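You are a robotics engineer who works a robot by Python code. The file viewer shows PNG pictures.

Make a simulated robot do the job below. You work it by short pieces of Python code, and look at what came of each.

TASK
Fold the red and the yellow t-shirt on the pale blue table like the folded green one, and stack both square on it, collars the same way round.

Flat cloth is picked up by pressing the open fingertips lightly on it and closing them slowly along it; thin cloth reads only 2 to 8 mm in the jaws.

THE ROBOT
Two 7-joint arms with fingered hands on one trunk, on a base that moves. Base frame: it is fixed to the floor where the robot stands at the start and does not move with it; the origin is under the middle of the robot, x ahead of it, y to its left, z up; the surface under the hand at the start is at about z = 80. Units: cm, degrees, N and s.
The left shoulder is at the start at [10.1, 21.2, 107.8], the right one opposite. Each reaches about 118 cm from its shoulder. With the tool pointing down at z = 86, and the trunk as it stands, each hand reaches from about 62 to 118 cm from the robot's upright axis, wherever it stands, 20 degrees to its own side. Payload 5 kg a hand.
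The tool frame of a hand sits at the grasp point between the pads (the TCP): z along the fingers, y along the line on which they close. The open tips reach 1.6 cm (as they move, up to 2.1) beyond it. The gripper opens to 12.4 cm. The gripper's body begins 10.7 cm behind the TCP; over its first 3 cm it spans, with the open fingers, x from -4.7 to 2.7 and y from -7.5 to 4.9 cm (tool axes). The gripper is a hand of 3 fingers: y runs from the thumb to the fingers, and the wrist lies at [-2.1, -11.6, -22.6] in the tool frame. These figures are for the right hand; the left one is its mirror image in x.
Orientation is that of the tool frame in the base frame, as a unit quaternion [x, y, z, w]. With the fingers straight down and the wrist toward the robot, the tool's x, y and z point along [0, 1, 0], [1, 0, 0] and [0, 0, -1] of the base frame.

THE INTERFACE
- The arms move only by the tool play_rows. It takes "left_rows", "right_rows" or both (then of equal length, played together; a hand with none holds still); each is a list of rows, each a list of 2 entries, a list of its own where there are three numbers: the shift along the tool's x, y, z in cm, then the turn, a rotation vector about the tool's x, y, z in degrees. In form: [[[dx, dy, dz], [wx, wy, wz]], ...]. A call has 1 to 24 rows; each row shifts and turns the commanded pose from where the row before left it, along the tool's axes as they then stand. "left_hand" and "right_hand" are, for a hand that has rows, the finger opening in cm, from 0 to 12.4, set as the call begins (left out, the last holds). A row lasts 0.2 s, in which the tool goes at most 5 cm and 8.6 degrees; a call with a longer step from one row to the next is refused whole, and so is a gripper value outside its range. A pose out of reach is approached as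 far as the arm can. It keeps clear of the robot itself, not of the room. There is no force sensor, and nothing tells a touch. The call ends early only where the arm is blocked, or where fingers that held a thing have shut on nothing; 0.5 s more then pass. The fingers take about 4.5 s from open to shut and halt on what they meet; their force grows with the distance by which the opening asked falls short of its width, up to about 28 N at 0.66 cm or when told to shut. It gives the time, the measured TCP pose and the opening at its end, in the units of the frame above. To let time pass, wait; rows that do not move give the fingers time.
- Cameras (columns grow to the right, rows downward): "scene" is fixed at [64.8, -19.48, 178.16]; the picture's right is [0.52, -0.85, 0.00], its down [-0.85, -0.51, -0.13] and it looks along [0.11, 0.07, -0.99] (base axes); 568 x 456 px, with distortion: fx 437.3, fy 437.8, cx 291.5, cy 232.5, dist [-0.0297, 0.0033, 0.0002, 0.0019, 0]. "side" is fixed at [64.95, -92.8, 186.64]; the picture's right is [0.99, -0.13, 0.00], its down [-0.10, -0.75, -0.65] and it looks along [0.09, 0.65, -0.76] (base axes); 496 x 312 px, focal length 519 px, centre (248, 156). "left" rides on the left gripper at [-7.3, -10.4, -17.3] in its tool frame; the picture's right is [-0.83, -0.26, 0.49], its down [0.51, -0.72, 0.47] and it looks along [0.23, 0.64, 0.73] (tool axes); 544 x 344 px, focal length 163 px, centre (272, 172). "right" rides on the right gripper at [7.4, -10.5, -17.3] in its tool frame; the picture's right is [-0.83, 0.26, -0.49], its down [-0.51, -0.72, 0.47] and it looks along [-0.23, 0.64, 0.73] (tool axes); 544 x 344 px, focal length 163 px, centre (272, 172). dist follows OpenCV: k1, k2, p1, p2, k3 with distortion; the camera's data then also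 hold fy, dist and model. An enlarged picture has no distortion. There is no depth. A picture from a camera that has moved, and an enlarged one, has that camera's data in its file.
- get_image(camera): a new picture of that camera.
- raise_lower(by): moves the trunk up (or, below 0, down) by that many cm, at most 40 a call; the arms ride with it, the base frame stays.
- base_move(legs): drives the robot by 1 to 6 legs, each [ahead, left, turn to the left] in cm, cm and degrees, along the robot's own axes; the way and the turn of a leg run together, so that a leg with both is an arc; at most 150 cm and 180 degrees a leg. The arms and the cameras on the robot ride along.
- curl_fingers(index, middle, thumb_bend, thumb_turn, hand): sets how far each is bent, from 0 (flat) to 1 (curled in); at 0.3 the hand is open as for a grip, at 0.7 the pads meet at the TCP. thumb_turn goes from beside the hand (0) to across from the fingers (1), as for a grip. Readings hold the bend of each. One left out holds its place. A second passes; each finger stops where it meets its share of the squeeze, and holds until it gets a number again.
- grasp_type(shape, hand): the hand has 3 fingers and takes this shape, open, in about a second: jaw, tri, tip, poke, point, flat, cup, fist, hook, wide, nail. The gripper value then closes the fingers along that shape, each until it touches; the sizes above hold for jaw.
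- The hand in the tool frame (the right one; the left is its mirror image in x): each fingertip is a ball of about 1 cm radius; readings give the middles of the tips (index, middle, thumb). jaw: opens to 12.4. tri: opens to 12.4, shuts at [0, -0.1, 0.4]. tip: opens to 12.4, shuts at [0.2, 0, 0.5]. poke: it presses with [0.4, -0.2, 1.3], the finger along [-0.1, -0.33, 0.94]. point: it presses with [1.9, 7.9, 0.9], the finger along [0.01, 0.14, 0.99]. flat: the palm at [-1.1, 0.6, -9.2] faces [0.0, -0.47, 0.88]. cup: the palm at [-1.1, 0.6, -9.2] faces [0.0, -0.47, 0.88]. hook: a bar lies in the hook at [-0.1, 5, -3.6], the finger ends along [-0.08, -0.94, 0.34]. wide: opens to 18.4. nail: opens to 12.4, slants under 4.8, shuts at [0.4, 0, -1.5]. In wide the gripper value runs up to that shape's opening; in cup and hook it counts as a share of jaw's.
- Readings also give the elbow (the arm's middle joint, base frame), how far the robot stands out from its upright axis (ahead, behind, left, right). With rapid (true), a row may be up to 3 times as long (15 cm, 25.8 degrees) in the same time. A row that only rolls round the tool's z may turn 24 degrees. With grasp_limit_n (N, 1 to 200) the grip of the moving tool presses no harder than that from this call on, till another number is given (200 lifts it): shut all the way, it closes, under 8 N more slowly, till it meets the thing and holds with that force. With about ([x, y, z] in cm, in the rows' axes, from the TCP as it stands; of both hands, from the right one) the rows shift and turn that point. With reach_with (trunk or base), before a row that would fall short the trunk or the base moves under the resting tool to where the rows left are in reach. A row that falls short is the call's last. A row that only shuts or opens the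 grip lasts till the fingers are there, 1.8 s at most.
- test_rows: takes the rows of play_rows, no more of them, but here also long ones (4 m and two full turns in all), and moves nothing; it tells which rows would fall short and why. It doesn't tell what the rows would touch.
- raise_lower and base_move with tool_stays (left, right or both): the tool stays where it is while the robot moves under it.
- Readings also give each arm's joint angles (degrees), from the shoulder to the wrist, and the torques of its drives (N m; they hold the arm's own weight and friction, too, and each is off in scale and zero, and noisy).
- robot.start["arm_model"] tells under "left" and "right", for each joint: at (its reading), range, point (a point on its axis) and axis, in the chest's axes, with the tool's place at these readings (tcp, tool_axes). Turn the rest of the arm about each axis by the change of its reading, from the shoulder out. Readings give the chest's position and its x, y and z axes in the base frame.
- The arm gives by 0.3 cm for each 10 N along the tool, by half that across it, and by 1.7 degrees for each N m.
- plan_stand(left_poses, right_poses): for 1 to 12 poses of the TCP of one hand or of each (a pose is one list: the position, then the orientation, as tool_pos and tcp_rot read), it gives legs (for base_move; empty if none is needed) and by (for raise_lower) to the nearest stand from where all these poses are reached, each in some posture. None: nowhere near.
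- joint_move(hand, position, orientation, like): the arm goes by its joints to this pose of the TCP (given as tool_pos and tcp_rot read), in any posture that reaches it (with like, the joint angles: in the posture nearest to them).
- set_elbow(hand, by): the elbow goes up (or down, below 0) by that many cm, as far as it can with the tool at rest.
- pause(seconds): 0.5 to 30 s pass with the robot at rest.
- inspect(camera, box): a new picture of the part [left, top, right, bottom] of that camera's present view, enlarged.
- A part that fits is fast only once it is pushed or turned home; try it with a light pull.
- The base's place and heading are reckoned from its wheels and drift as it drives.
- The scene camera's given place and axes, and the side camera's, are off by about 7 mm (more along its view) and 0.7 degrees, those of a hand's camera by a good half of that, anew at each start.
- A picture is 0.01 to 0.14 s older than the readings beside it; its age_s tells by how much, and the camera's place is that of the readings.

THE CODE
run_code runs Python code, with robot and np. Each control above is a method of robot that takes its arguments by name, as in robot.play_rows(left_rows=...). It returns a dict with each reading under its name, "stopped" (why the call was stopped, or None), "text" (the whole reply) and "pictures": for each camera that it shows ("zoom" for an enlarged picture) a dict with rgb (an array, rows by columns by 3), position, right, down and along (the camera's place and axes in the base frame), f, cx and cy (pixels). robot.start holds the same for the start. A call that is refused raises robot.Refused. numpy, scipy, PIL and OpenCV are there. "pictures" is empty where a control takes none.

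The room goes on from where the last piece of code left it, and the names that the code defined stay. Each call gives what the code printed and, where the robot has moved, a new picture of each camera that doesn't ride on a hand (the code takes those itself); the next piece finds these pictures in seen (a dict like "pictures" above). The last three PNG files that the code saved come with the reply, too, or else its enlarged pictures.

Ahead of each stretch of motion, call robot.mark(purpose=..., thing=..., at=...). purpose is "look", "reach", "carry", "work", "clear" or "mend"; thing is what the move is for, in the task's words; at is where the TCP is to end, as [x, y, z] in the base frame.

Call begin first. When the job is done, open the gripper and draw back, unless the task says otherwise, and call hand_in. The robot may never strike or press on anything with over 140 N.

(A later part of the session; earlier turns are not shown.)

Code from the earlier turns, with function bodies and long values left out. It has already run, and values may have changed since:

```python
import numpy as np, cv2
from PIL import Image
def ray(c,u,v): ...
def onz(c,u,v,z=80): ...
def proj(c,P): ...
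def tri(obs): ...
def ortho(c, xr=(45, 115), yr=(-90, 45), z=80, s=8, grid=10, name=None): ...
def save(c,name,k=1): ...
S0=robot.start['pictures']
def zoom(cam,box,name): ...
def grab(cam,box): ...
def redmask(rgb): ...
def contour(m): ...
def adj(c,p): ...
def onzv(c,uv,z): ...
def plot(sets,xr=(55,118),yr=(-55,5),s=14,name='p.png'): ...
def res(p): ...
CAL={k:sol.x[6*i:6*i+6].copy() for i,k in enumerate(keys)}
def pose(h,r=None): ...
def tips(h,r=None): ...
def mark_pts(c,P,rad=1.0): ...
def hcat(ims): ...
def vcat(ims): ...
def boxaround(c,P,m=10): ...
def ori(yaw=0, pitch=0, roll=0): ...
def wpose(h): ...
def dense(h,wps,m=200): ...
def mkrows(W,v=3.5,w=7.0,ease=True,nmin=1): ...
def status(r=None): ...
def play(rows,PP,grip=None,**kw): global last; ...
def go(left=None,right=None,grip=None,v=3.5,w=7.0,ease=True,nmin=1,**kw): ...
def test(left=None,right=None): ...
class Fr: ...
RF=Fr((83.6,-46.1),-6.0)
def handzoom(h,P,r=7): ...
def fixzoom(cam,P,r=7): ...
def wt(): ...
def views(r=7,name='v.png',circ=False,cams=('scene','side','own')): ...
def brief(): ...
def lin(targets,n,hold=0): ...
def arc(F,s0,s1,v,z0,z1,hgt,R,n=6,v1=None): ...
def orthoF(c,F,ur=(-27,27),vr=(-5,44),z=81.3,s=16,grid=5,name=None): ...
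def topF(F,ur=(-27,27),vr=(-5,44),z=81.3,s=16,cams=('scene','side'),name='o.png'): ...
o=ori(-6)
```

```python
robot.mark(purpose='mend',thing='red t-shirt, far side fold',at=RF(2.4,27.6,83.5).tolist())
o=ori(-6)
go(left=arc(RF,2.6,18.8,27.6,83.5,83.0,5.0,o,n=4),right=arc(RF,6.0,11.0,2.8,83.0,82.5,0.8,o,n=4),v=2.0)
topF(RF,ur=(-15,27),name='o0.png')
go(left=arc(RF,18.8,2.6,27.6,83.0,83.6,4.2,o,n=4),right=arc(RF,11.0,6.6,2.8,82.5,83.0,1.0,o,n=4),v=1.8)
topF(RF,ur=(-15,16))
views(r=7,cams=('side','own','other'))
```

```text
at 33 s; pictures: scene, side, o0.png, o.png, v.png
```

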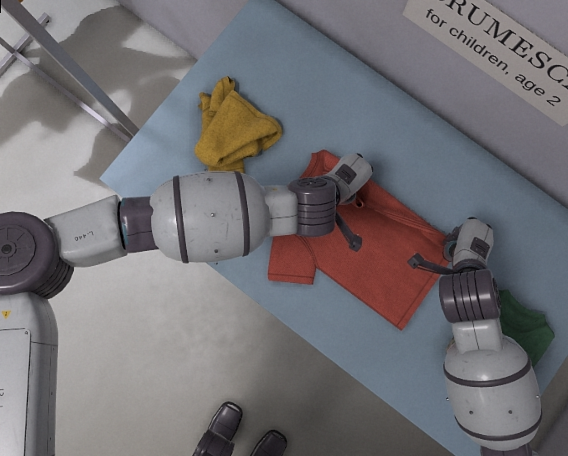

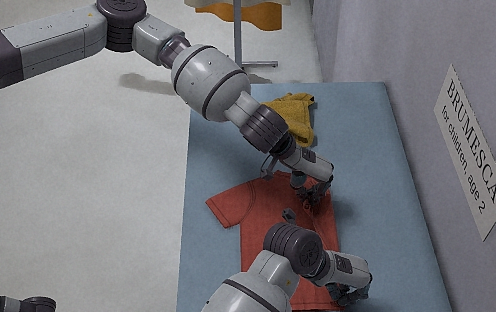

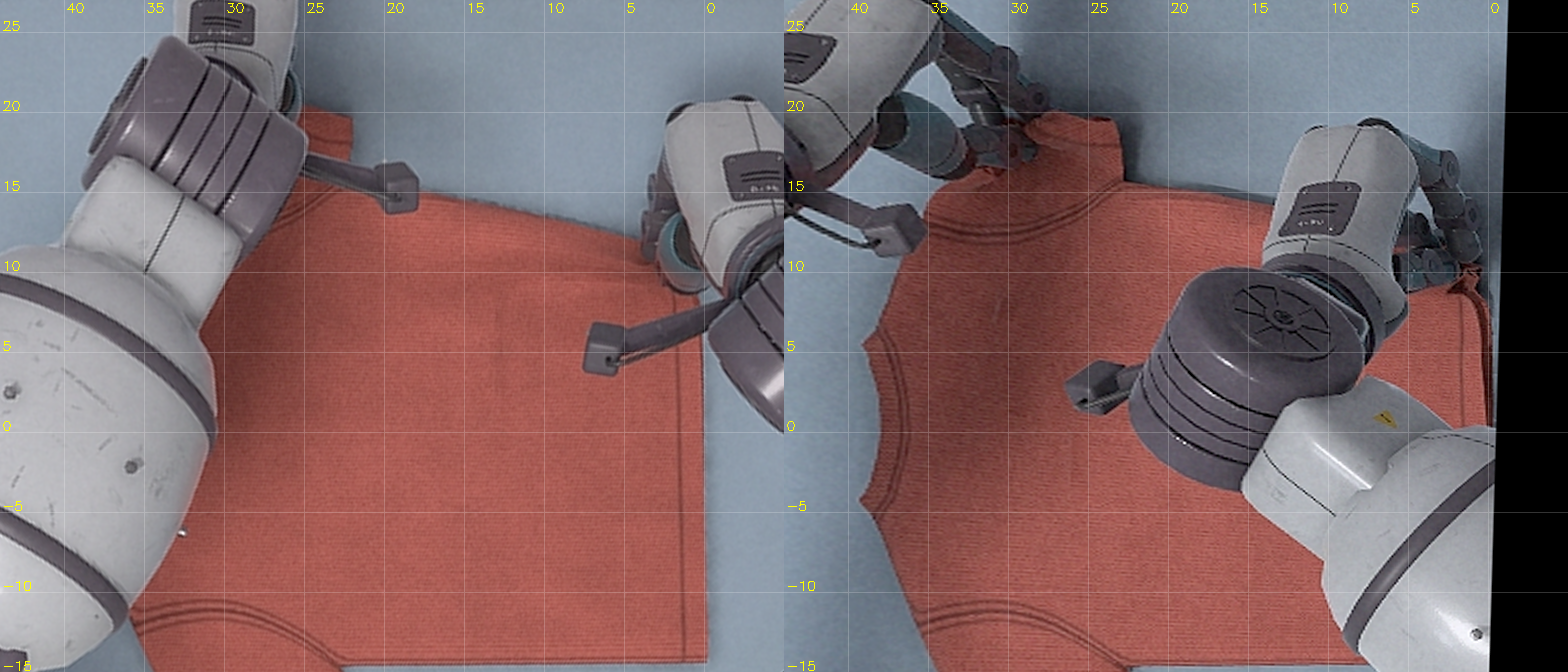

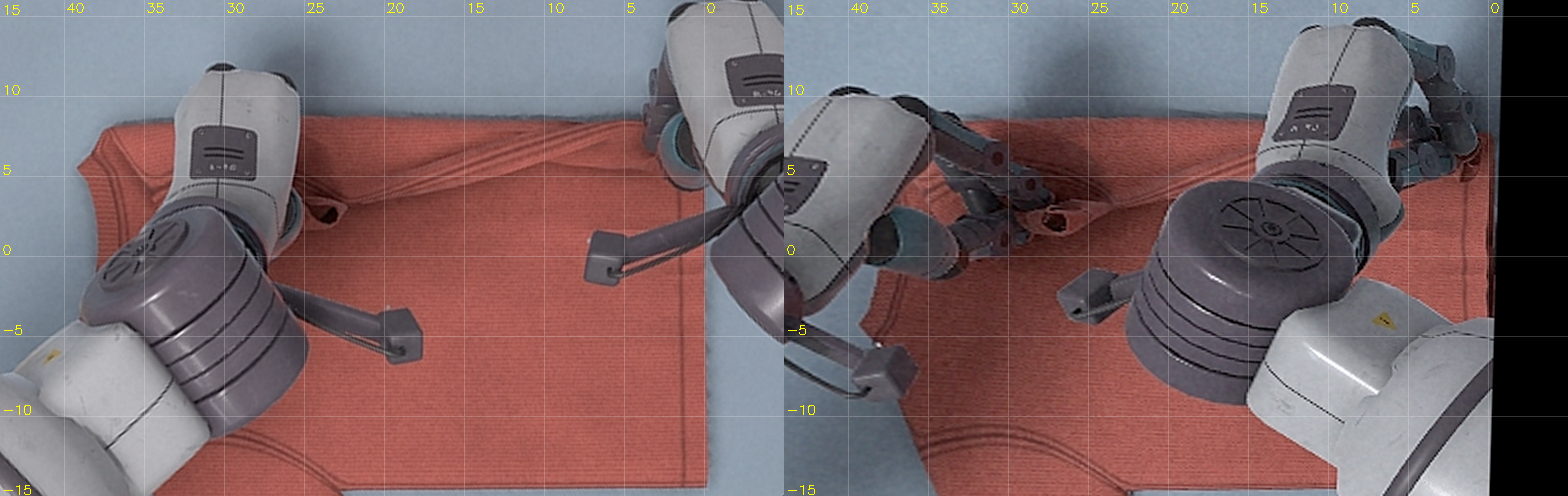

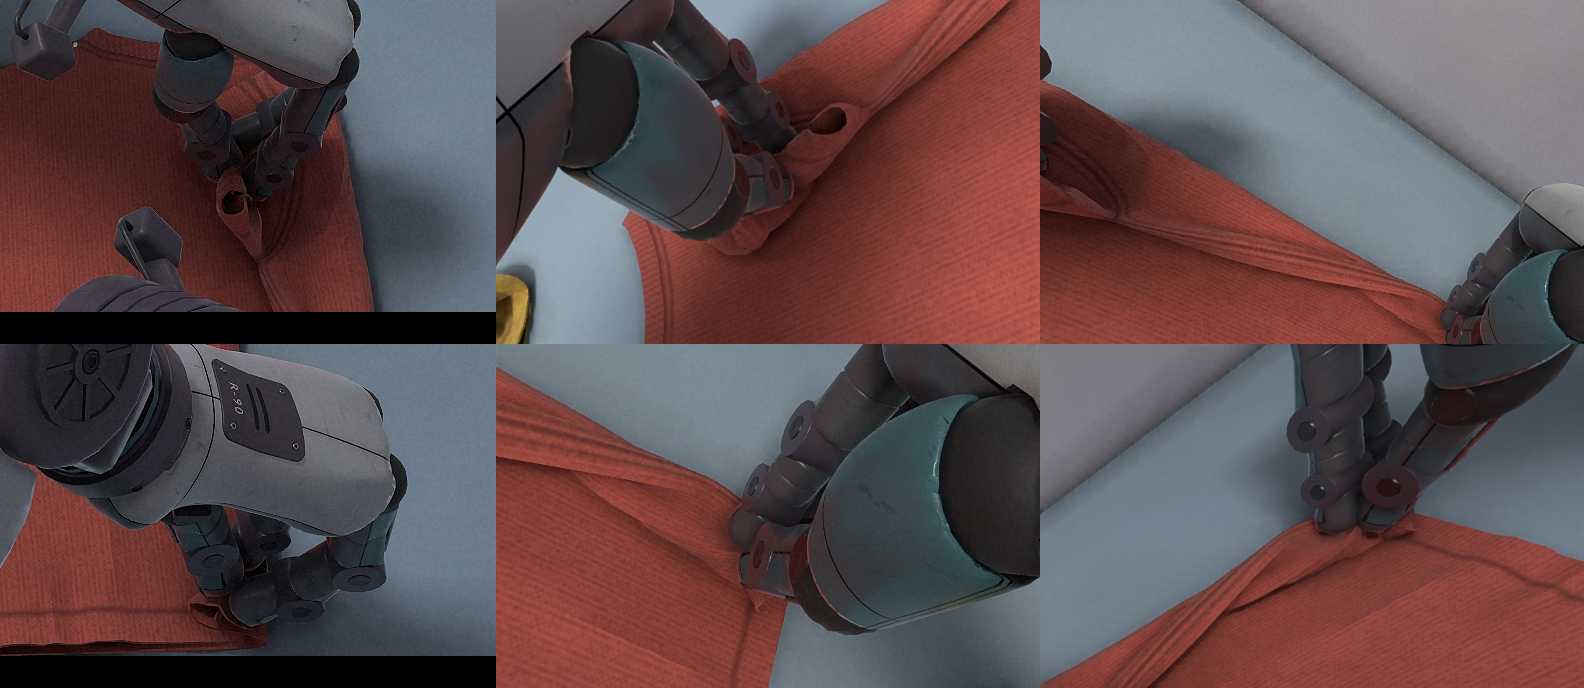

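```python
robot.mark(purpose='clear',thing='red t-shirt, far side fold',at=RF(0.3,27.6,83.6).tolist())
o=ori(-6)
play(*lin({'left':(RF(0.4,27.6,83.6),o),'right':(RF(4.4,2.8,83.0),o)},7),grip={'left':3.4,'right':3.4});brief()
views(r=7,cams=('side','own','other'))
```

```text
l z 83.60 err [0.01 0.02 0.25] rot [0.  0.2 0. ] g 3.48 [[-0.85, 2.64, 0.47], [1.44, 2.7, 0.5], [0.04, -2.8, 0.43]] [42.93, 2.91, 16.32, 1.02, -0.5, 0.46, 0.24]
r z 83.00 err [0.01 0.02 0.15] rot [-0.1 -0.1  0.3] g 3.44 [[0.82, 2.73, 0.55], [-1.56, 2.69, 0.53], [-0.01, -2.86, 0.27]] [45.57, 6.56, 15.0, 7.95, -1.29, 0.37, 0.09]
at 35 s; pictures: scene, side, v.png
```

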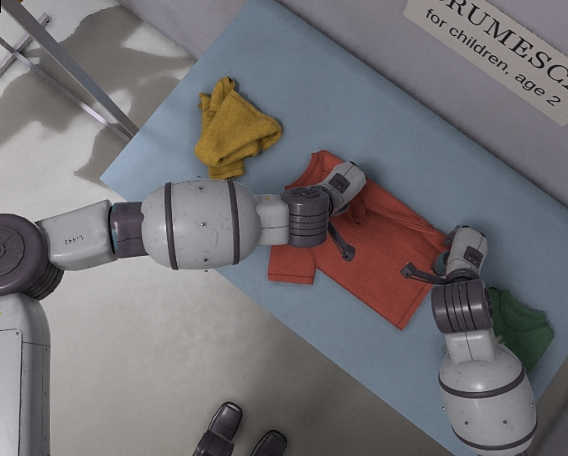

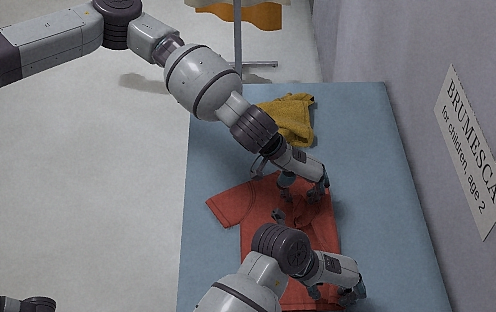

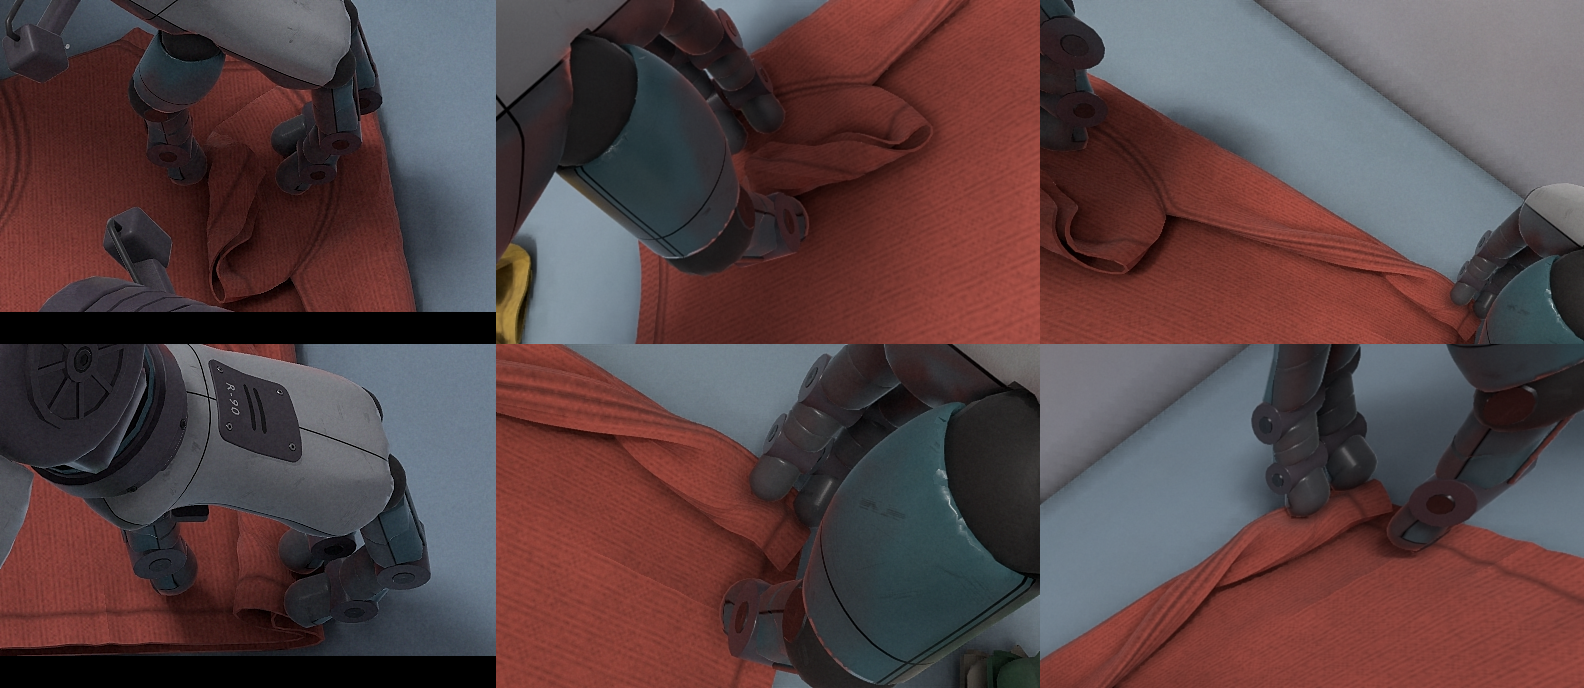

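```python
robot.mark(purpose='work',thing='red t-shirt, smooth the far flap',at=RF(-7,25.8,83.3).tolist())
o=ori(-6)
go(left=[(RF(-2,27,83.15),o),(RF(-6.5,25.8,83.25),o)],right=[(RF(2.4,2.8,82.9),o),(RF(-0.6,2.8,83.05),o)],v=0.9)
brief()
views(r=8,cams=('side','own','other'))
```

```text
l z 83.25 err [-0.01  0.07  0.21] rot [0.  0.2 0. ] g 3.48 [[-0.85, 2.64, 0.47], [1.44, 2.7, 0.5], [0.04, -2.8, 0.43]] [39.01, 3.3, 15.44, 2.59, -0.75, 0.26, 0.28]
r z 83.05 err [0.05 0.   0.14] rot [-0.1 -0.1  0.3] g 3.44 [[0.82, 2.73, 0.55], [-1.56, 2.69, 0.53], [-0.01, -2.86, 0.27]] [43.23, 6.06, 15.17, 7.87, -1.33, 0.28, 0.28]
at 37 s; pictures: scene, side, v.png
```

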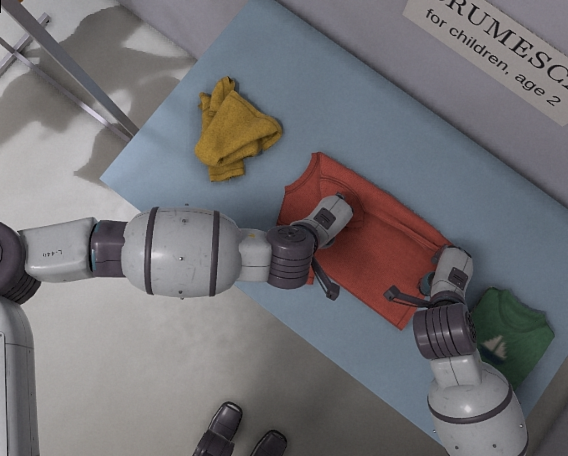

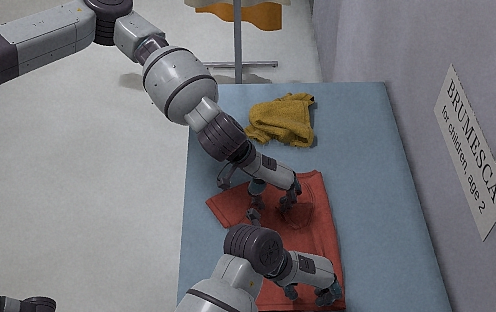

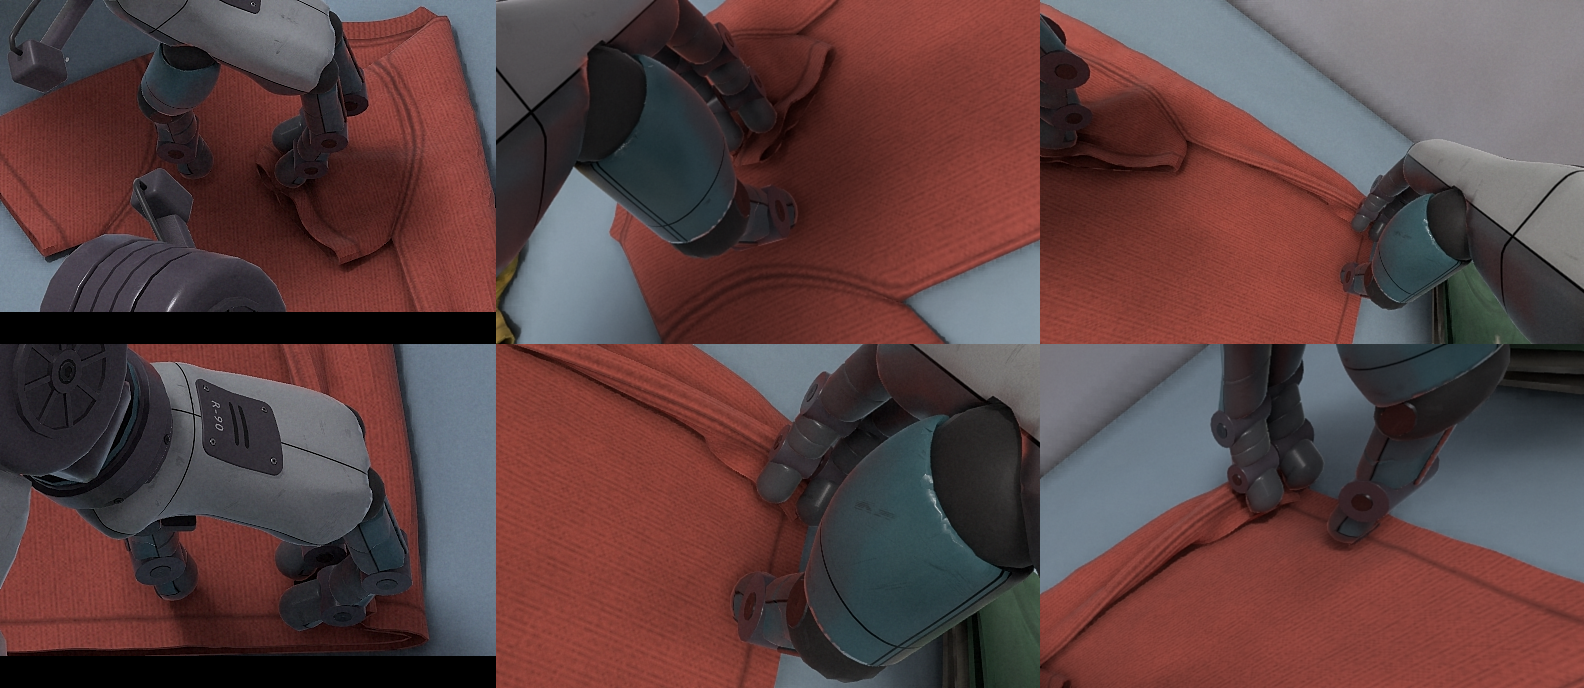

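```python
robot.mark(purpose='reach',thing='red t-shirt, near sleeve and hem corner',at=RF(-20.4,27.4,84.5).tolist())
o=ori(-6)
go(left=[(RF(-8,26,86),o),(RF(-16,27,87),o),(RF(-20.4,27.4,84.6),o)],right=[(RF(-2,2.8,85.8),o),(RF(-9,2.8,86.5),o),(RF(-13.1,2.8,84.4),o)],v=2.5,grip={'left':3.7,'right':3.1})
status()
topF(RF,ur=(-25,14))
views(r=8,cams=('side','own','other'),circ=True)
```

```text
left world [ 66.19 -16.72  84.77] err [ 0.01 -0.    0.17] 0.1deg grip 3.6 q [105.1, 60.7, -95.9, 128.3, 37.8, -66.8, 74.4] elb [37.51, 25.5, 115.6]
    tips [[68.89, -17.8, 84.32], [69.1, -15.41, 84.29], [63.34, -16.47, 84.4]] tau [31.64, 5.47, 13.67, 3.5, -0.72, 0.17, 0.23]
right world [ 70.89 -41.95  84.47] err [ 0.03 -0.    0.07] 0.3deg grip 3.08 q [72.2, 34.3, -56.1, 120.2, 22.5, -97.0, 65.8] elb [40.71, -81.39, 93.7]
    tips [[73.47, -41.42, 83.99], [73.18, -43.79, 83.96], [68.29, -41.63, 84.08]] tau [34.73, 6.78, 14.39, 7.7, -1.57, 0.21, 0.04]
at 39 s; pictures: scene, side, o.png, v.png
```

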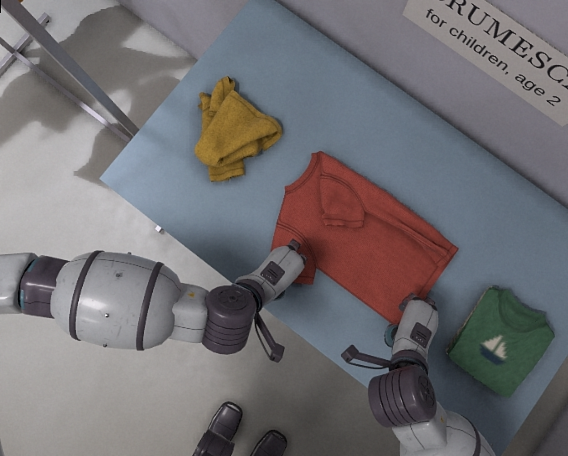

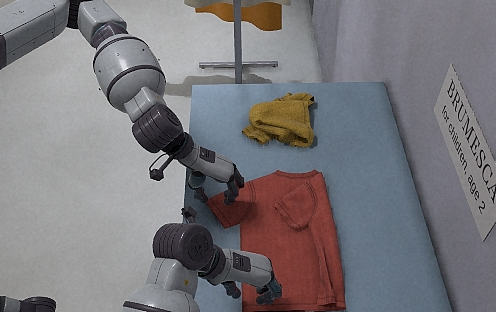

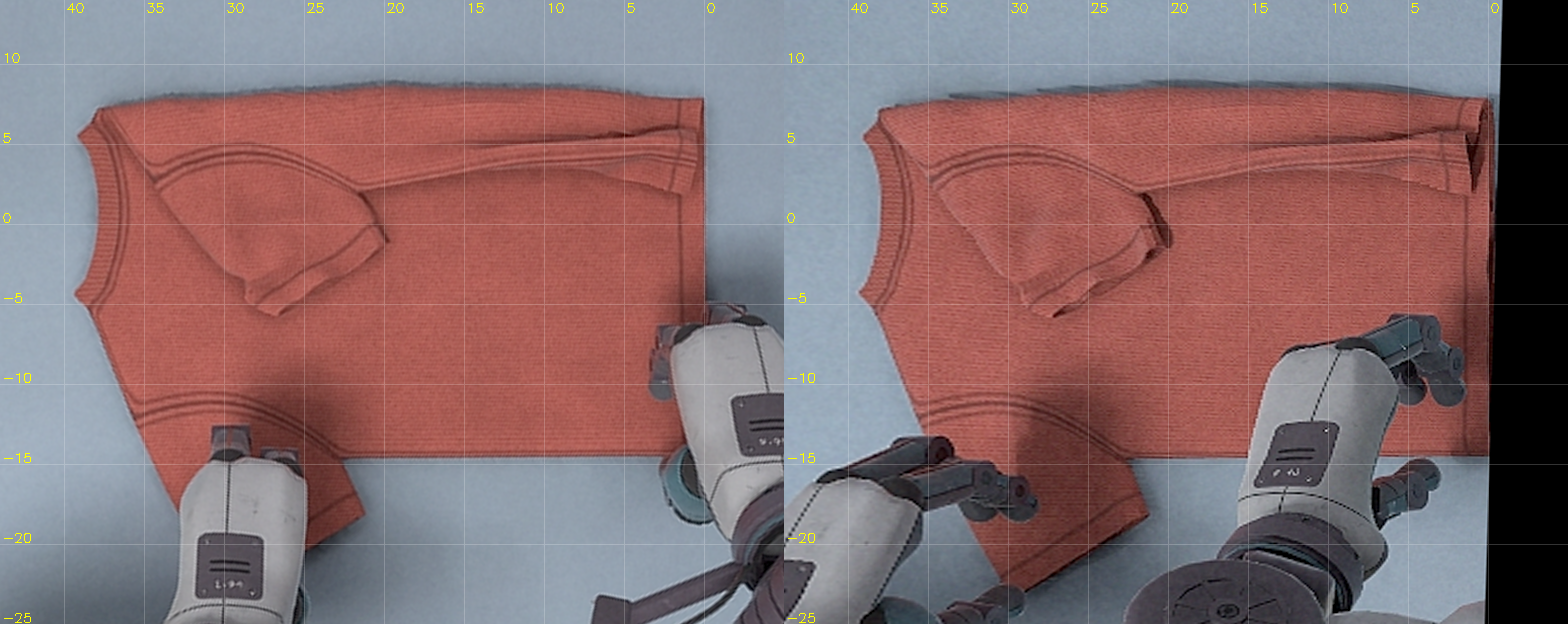

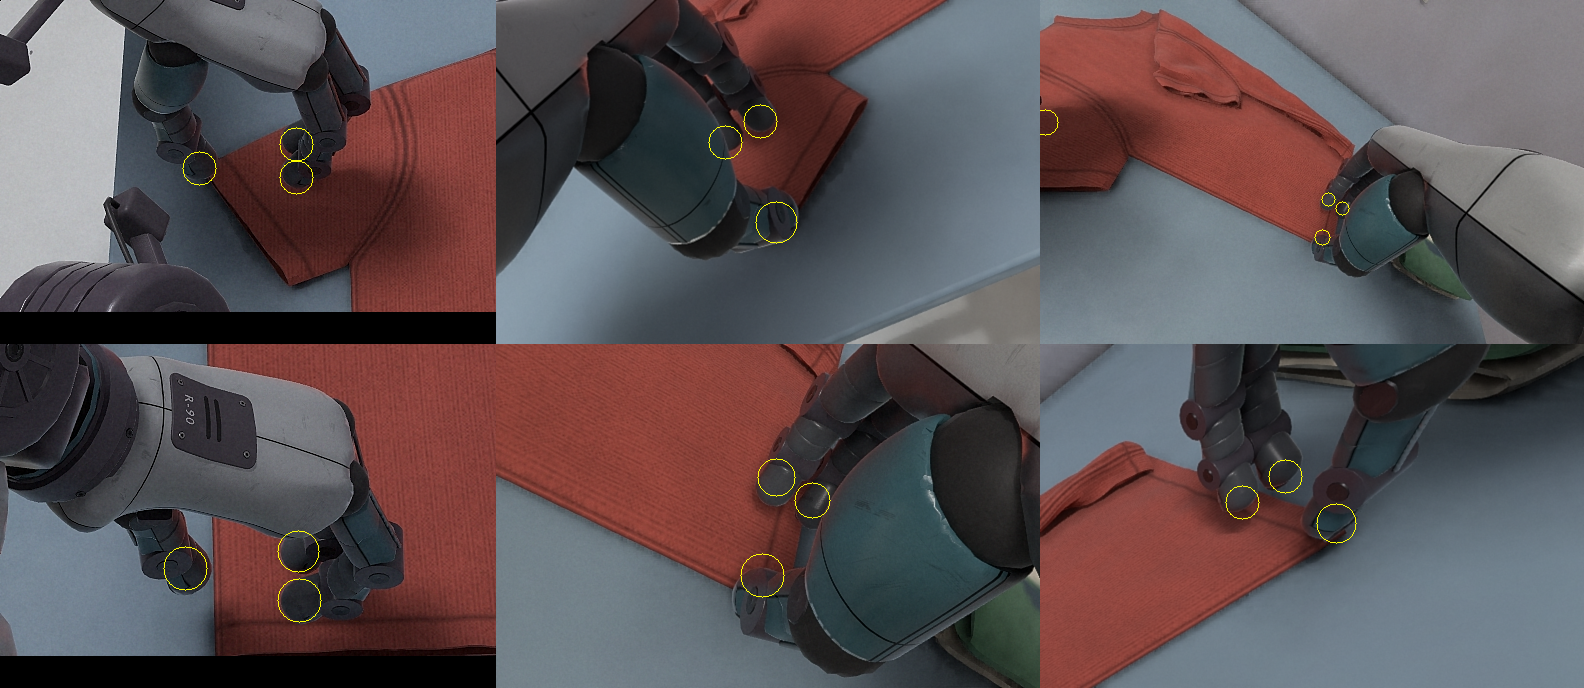

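```python
o=ori(-6,4)
robot.mark(purpose='reach',thing='red t-shirt, near sleeve and hem corner',at=RF(-18.6,27.4,82.1).tolist())
go(left=[(RF(-20.4,27.4,82.1),o)],right=[(RF(-13.1,2.8,81.85),o)],v=0.8);brief()
play(*lin({'left':(RF(-18.7,27.4,82.05),o),'right':(RF(-11.7,2.8,81.8),o)},7,hold=2),grip={'left':0,'right':0});brief()
views(r=6,cams=('side','own','other'))
```

```text
l z 82.10 err [-0.08  0.01  0.23] rot [0.1 0.  0. ] g 3.6 [[-0.79, 2.8, 0.45], [1.61, 2.76, 0.47], [-0.05, -2.86, 0.37]] [30.36, 5.8, 12.7, 4.18, -0.75, 0.24, 0.25]
r z 81.85 err [ 0.07 -0.02  0.23] rot [ 0.  -0.2 -0.1] g 3.08 [[0.81, 2.51, 0.48], [-1.58, 2.48, 0.52], [0.03, -2.62, 0.39]] [33.48, 8.75, 13.07, 8.13, -1.56, 0.32, 0.21]
l z 82.05 err [-0.09  0.02  0.26] rot [0.1 0.  0. ] g 0.0 [[-1.01, 0.34, 0.55], [1.64, 0.24, 0.52], [0.03, -0.85, 0.36]] [30.89, 6.72, 13.08, 3.83, -0.92, 0.2, 0.28]
r z 81.80 err [ 0.03 -0.07  0.17] rot [ 0.  -0.2 -0.1] g 0.0 [[1.1, 0.54, 0.52], [-1.61, -0.08, 0.22], [-0.05, -0.27, 0.34]] [34.63, 9.13, 13.24, 7.95, -1.49, 0.24, 0.12]
at 43 s; pictures: scene, side, v.png
```

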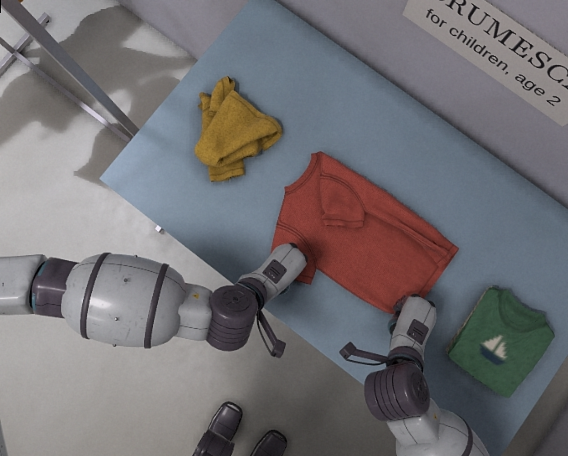

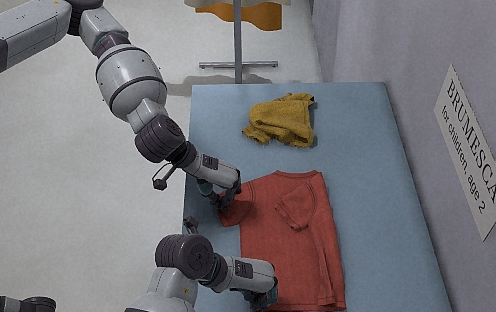

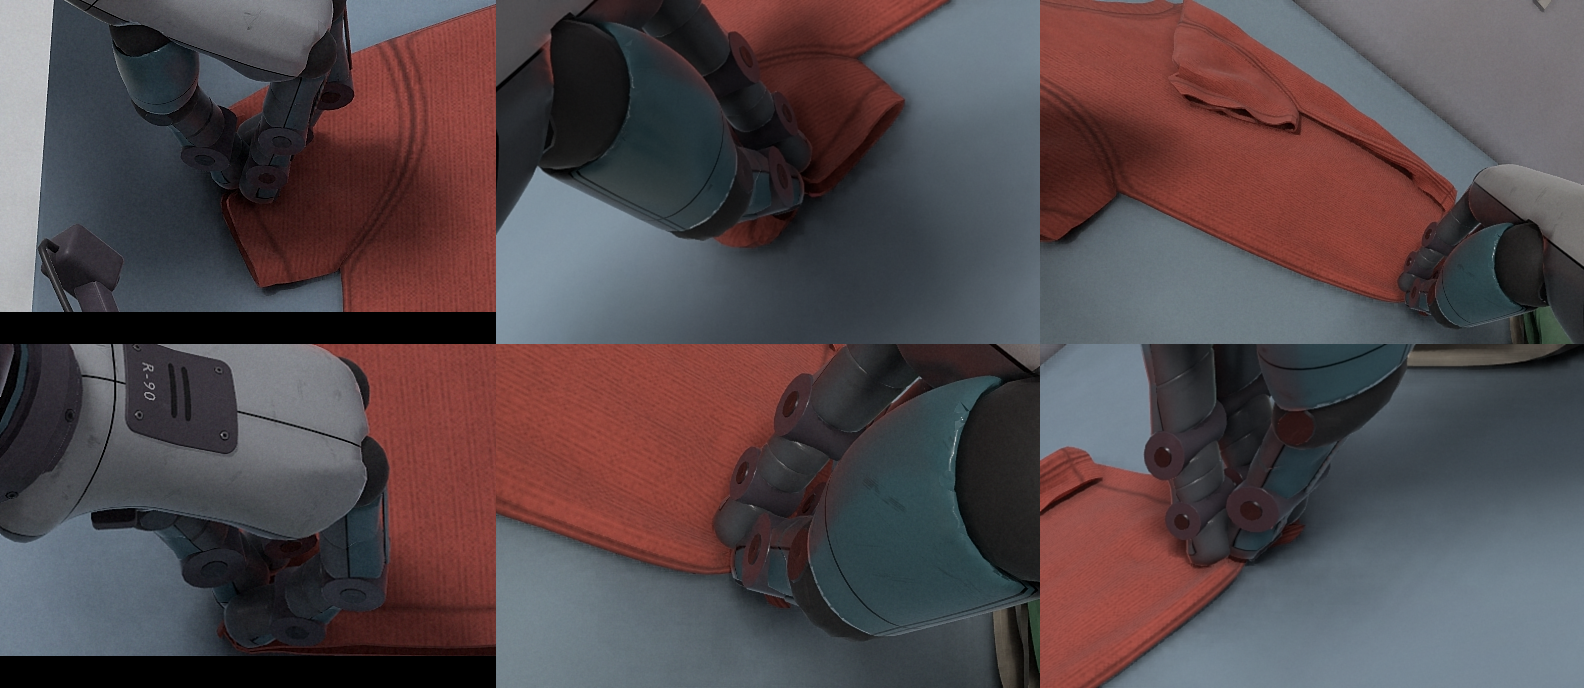

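```python
robot.mark(purpose='work',thing='red t-shirt, near side fold',at=RF(-2.0,27.4,84).tolist())
o=ori(-6,0)
AL=arc(RF,-18.7,-2.0,27.4,82.3,84.0,4.4,o,n=6);AR=arc(RF,-11.7,-6.0,2.8,82.0,83.0,1.5,o,n=6)
go(left=AL[:2],right=AR[:2],v=1.6);brief()
views(r=7,cams=('side','own','other'))
```

```text
l z 86.54 err [-0.01 -0.06  0.27] rot [ 0.2 -0.   0. ] g 0.0 [[-0.84, 0.17, 0.53], [1.4, 0.12, 0.46], [0.03, -0.85, 0.36]] [34.43, 4.49, 14.44, 2.39, -0.83, 0.34, 0.29]
r z 83.55 err [0.05 0.01 0.1 ] rot [-0.2 -0.2 -0.2] g 0.0 [[0.9, 0.72, 0.6], [-1.48, 0.52, 0.53], [-0.06, -0.72, 0.46]] [36.32, 8.6, 14.26, 8.05, -1.57, 0.27, 0.27]
at 45 s; pictures: scene, side, v.png
```

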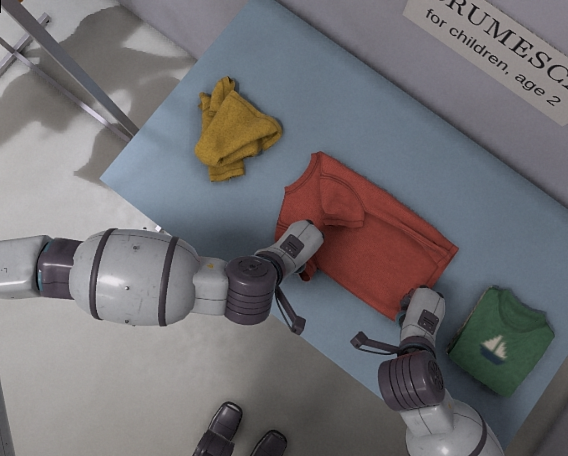

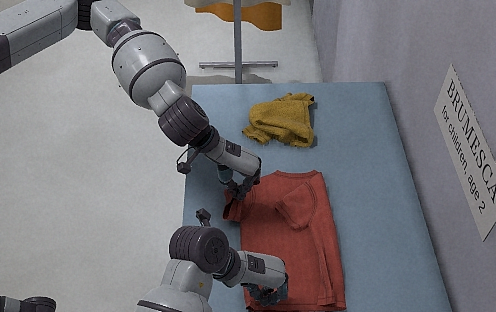

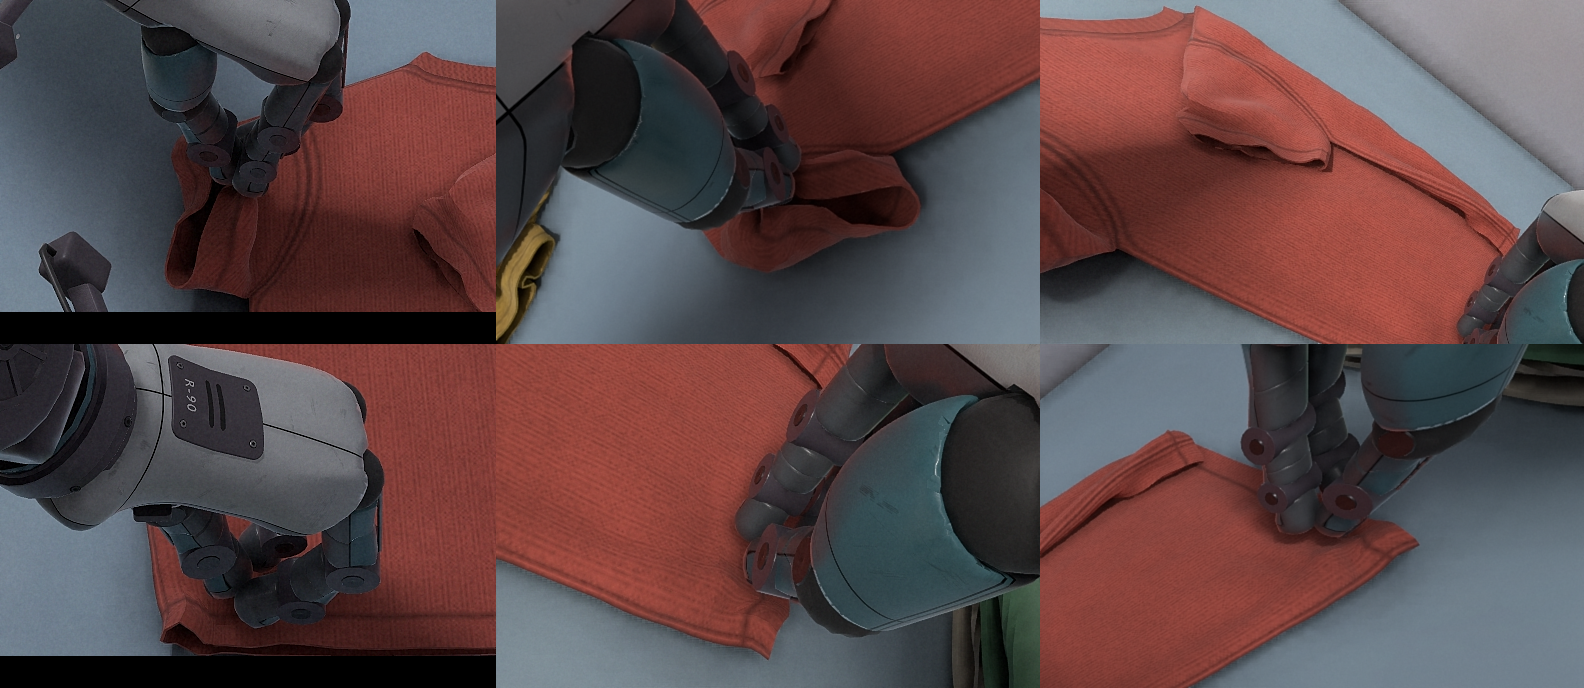

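```python
robot.mark(purpose='mend',thing='red t-shirt, near hem corner',at=RF(-12.5,3.2,81.7).tolist())
o=ori(-6,1)
go(right=[(RF(-11.5,3.0,84.2),o),(RF(-12.5,3.2,83.6),o)],grip={'right':4.3},v=0.5,nmin=8)
topF(RF,ur=(-20,-4),vr=(-4,14),s=30,name='o.png')
go(right=[(RF(-12.5,3.2,81.7),o)],v=0.8);brief()
views(r=6,cams=('side','own','other'))
```

```text
l z 86.54 err [-0.06 -0.04  0.27] rot [0. 0. 0.] g 0.0 [[-0.84, 0.17, 0.53], [1.4, 0.12, 0.46], [0.03, -0.85, 0.36]] [34.5, 3.97, 14.92, 2.05, -0.79, 0.35, 0.28]
r z 81.70 err [0.04 0.03 0.22] rot [ 0.  -0.1 -0.2] g 4.12 [[0.76, 3.11, 0.56], [-1.52, 3.09, 0.51], [0.02, -3.31, 0.34]] [33.53, 8.16, 12.79, 7.47, -1.15, 0.04, 0.25]
at 48 s; pictures: scene, side, o.png, v.png
```

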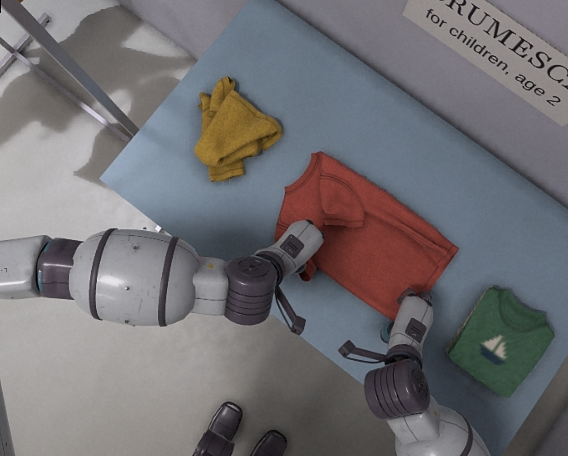

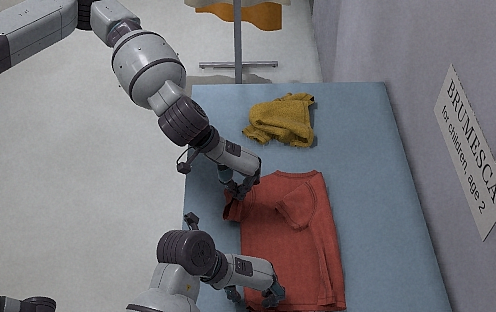

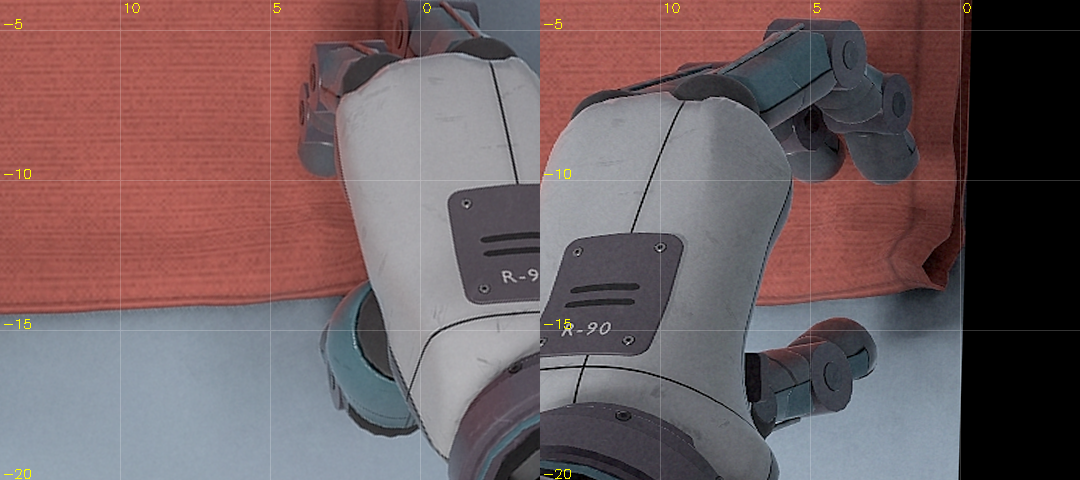

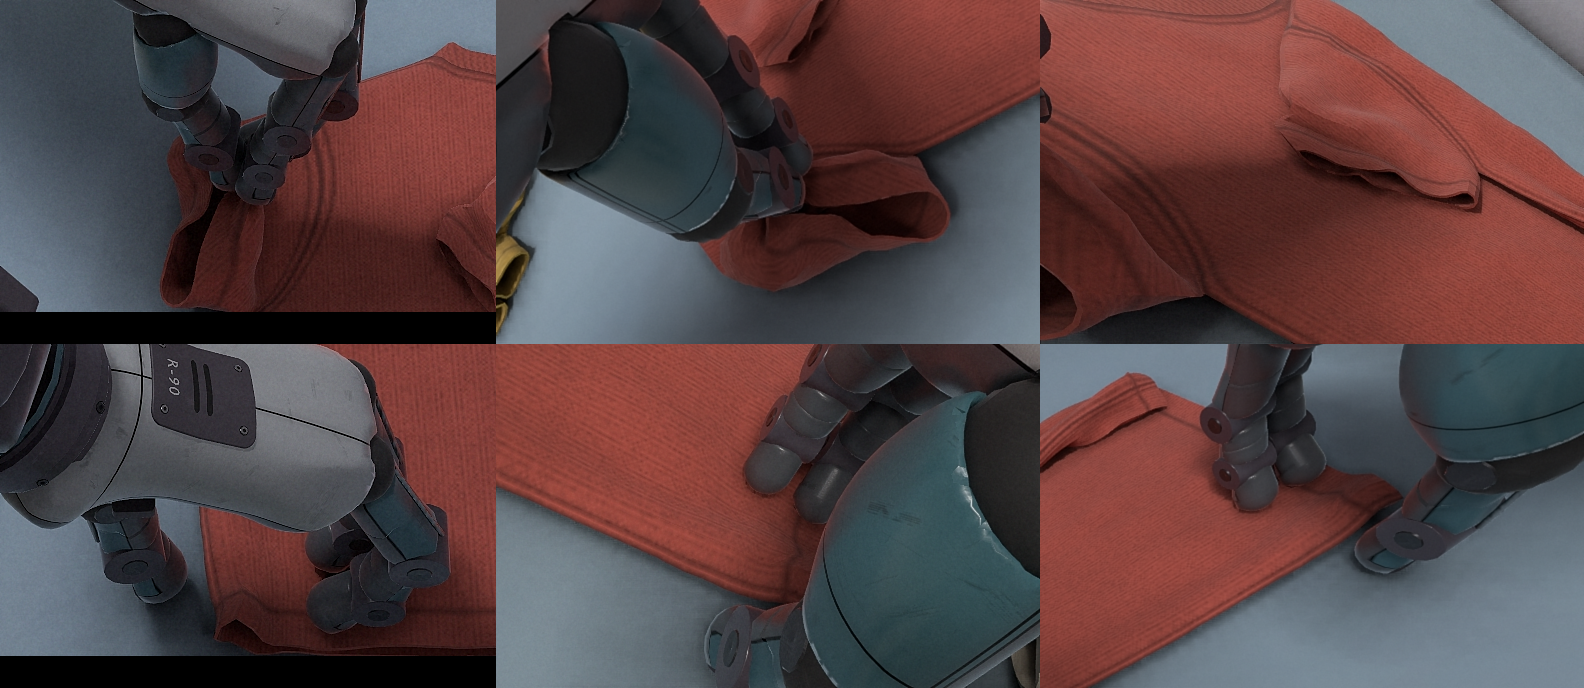

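```python
o=ori(-6,1)
play(*lin({'right':(RF(-10.8,3.2,81.65),o)},8,hold=2),grip={'right':0});brief()
views(r=6,cams=('side','own','other'),name='v0.png')
robot.mark(purpose='work',thing='red t-shirt, near side fold',at=RF(-2.0,27.4,84).tolist())
go(right=[(RF(-10.2,3.2,83.0),ori(-6)),(RF(-9.2,3.2,83.6),ori(-6))],v=0.8);brief()
views(r=6,cams=('side','own','other'))
```

```text
l z 86.54 err [-0.1  -0.01  0.27] rot [0. 0. 0.] g 0.0 [[-0.84, 0.17, 0.53], [1.4, 0.12, 0.46], [0.03, -0.85, 0.36]] [34.79, 4.23, 14.99, 2.24, -0.78, 0.29, 0.28]
r z 81.65 err [ 0.04 -0.07  0.33] rot [ 0.  -0.1 -0.1] g 0.0 [[1.0, 0.72, 0.55], [-1.51, 0.3, 0.41], [0.05, -1.08, 0.37]] [32.53, 7.59, 12.39, 7.28, -1.02, 0.26, 0.25]
l z 86.54 err [-0.05  0.    0.23] rot [ 0.2 -0.   0. ] g 0.0 [[-0.84, 0.17, 0.53], [1.4, 0.12, 0.46], [0.03, -0.85, 0.36]] [34.67, 3.72, 14.88, 2.24, -0.74, 0.27, 0.29]
r z 83.60 err [ 0.06 -0.02  0.16] rot [-0.3  0.  -0.2] g 0.0 [[0.88, 0.69, 0.56], [-1.51, 0.3, 0.41], [-0.02, -1.1, 0.37]] [37.04, 7.44, 14.74, 8.32, -1.6, 0.33, 0.31]
at 52 s; pictures: scene, side, v0.png, v.png
```

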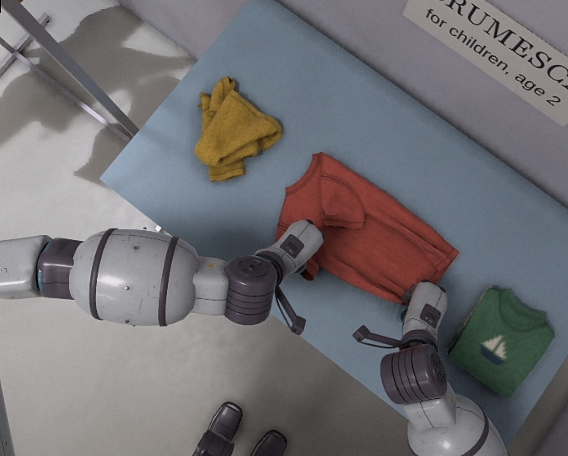

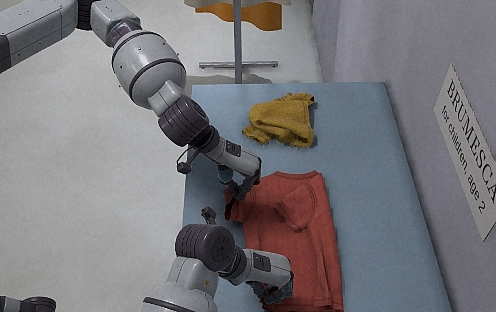

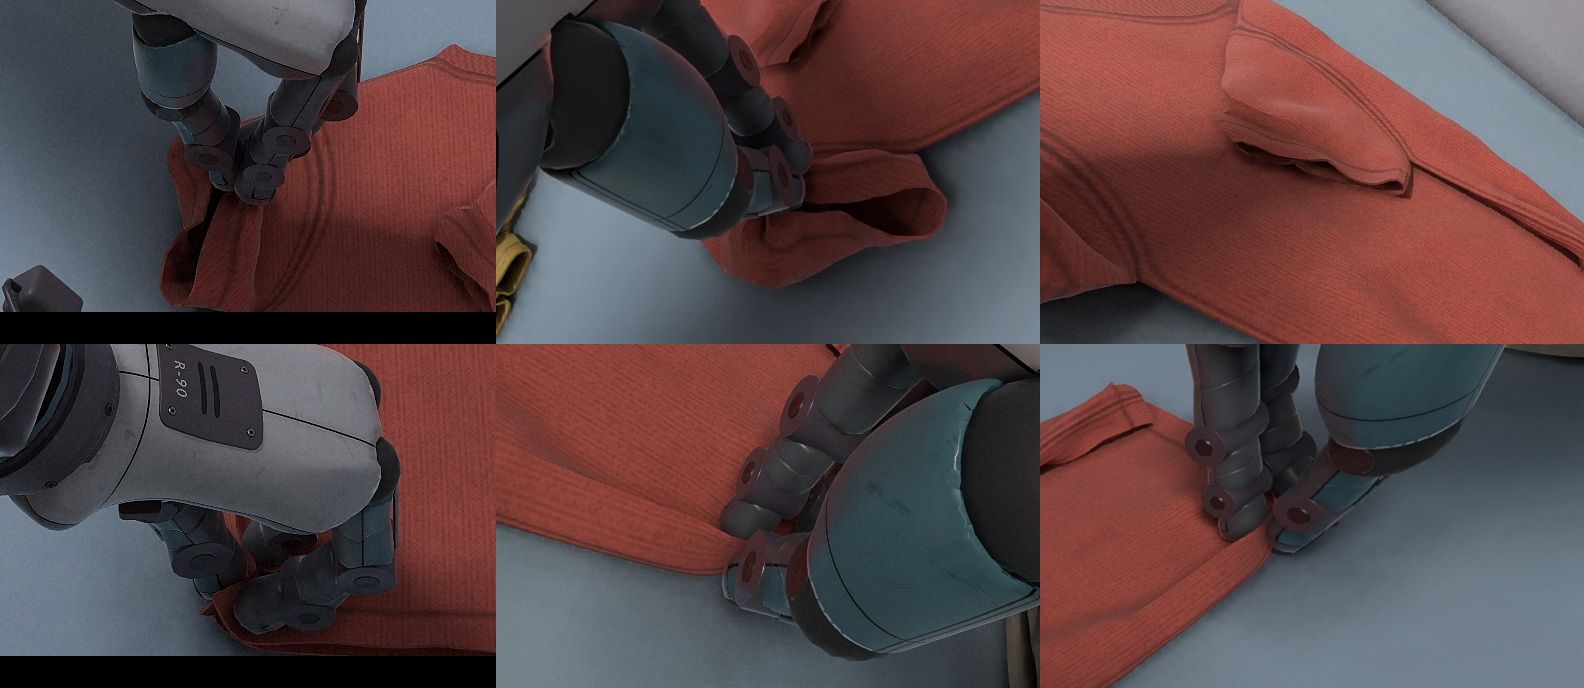

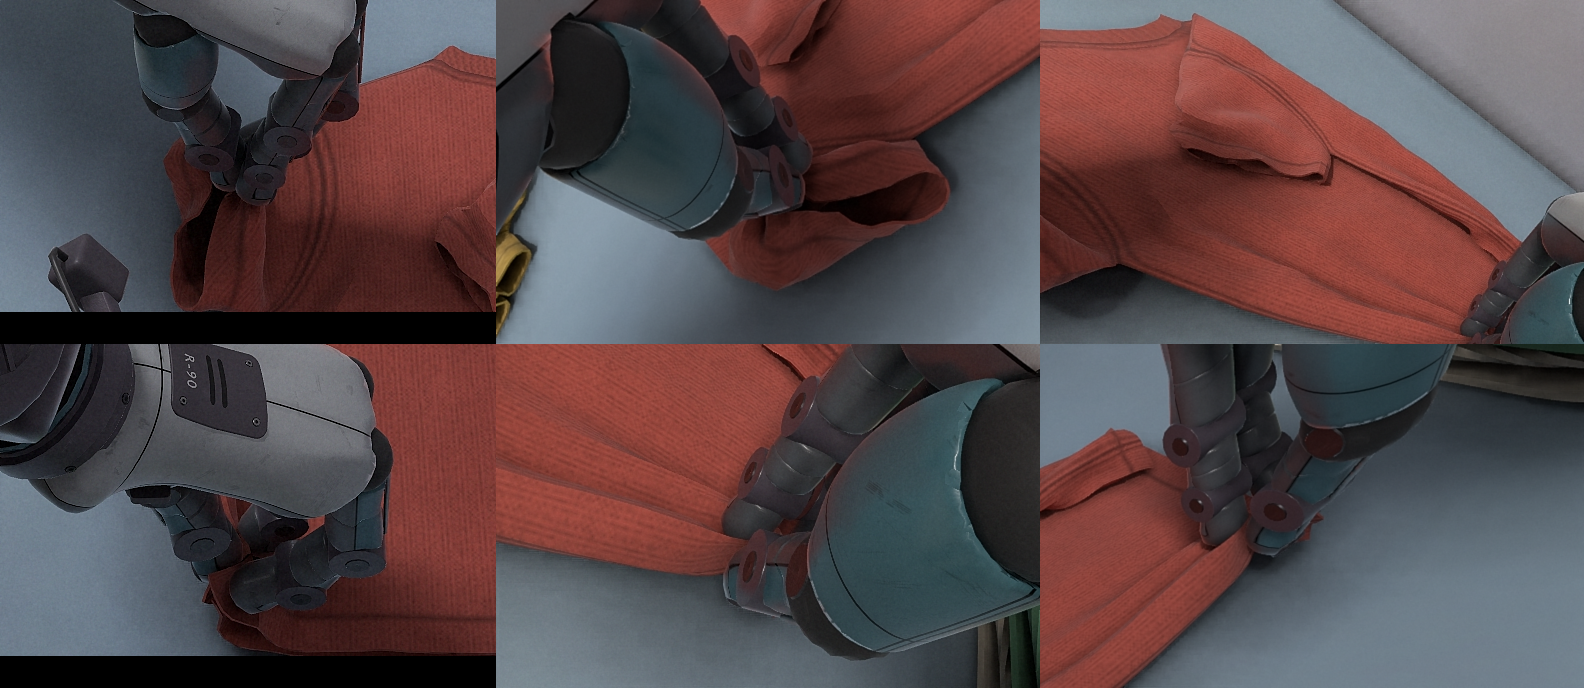

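```python
o=ori(-6)
go(left=[(RF(-10.3,27.4,87.8),o),(RF(-5.5,27.4,87.0),o),(RF(-2.2,27.4,84.2),o)],right=[(RF(-8.2,3.2,83.9),o),(RF(-7.1,3.2,83.7),o),(RF(-6.2,3.2,83.1),o)],v=1.6);status()
topF(RF,ur=(-15,14))
views(r=7,cams=('side','own','other'))
```

```text
left world [ 84.25 -18.64  84.4 ] err [-0.03 -0.02  0.2 ] 0.1deg grip 0.0 q [107.6, 46.8, -93.7, 100.9, 47.9, -58.5, 61.7] elb [46.4, 17.9, 115.19]
    tips [[84.33, -19.49, 83.87], [84.51, -17.26, 83.94], [83.41, -18.52, 84.04]] tau [41.75, 2.9, 16.2, 1.58, -0.64, 0.52, 0.29]
right world [ 77.82 -42.25  83.27] err [0.05 0.02 0.17] 0.4deg grip 0.0 q [74.9, 32.0, -55.8, 109.9, 23.4, -90.5, 61.4] elb [42.71, -79.71, 94.5]
    tips [[78.6, -41.44, 82.71], [77.97, -43.78, 82.86], [76.73, -42.16, 82.89]] tau [38.17, 7.99, 13.98, 8.29, -1.5, 0.4, 0.25]
at 55 s; pictures: scene, side, o.png, v.png
```

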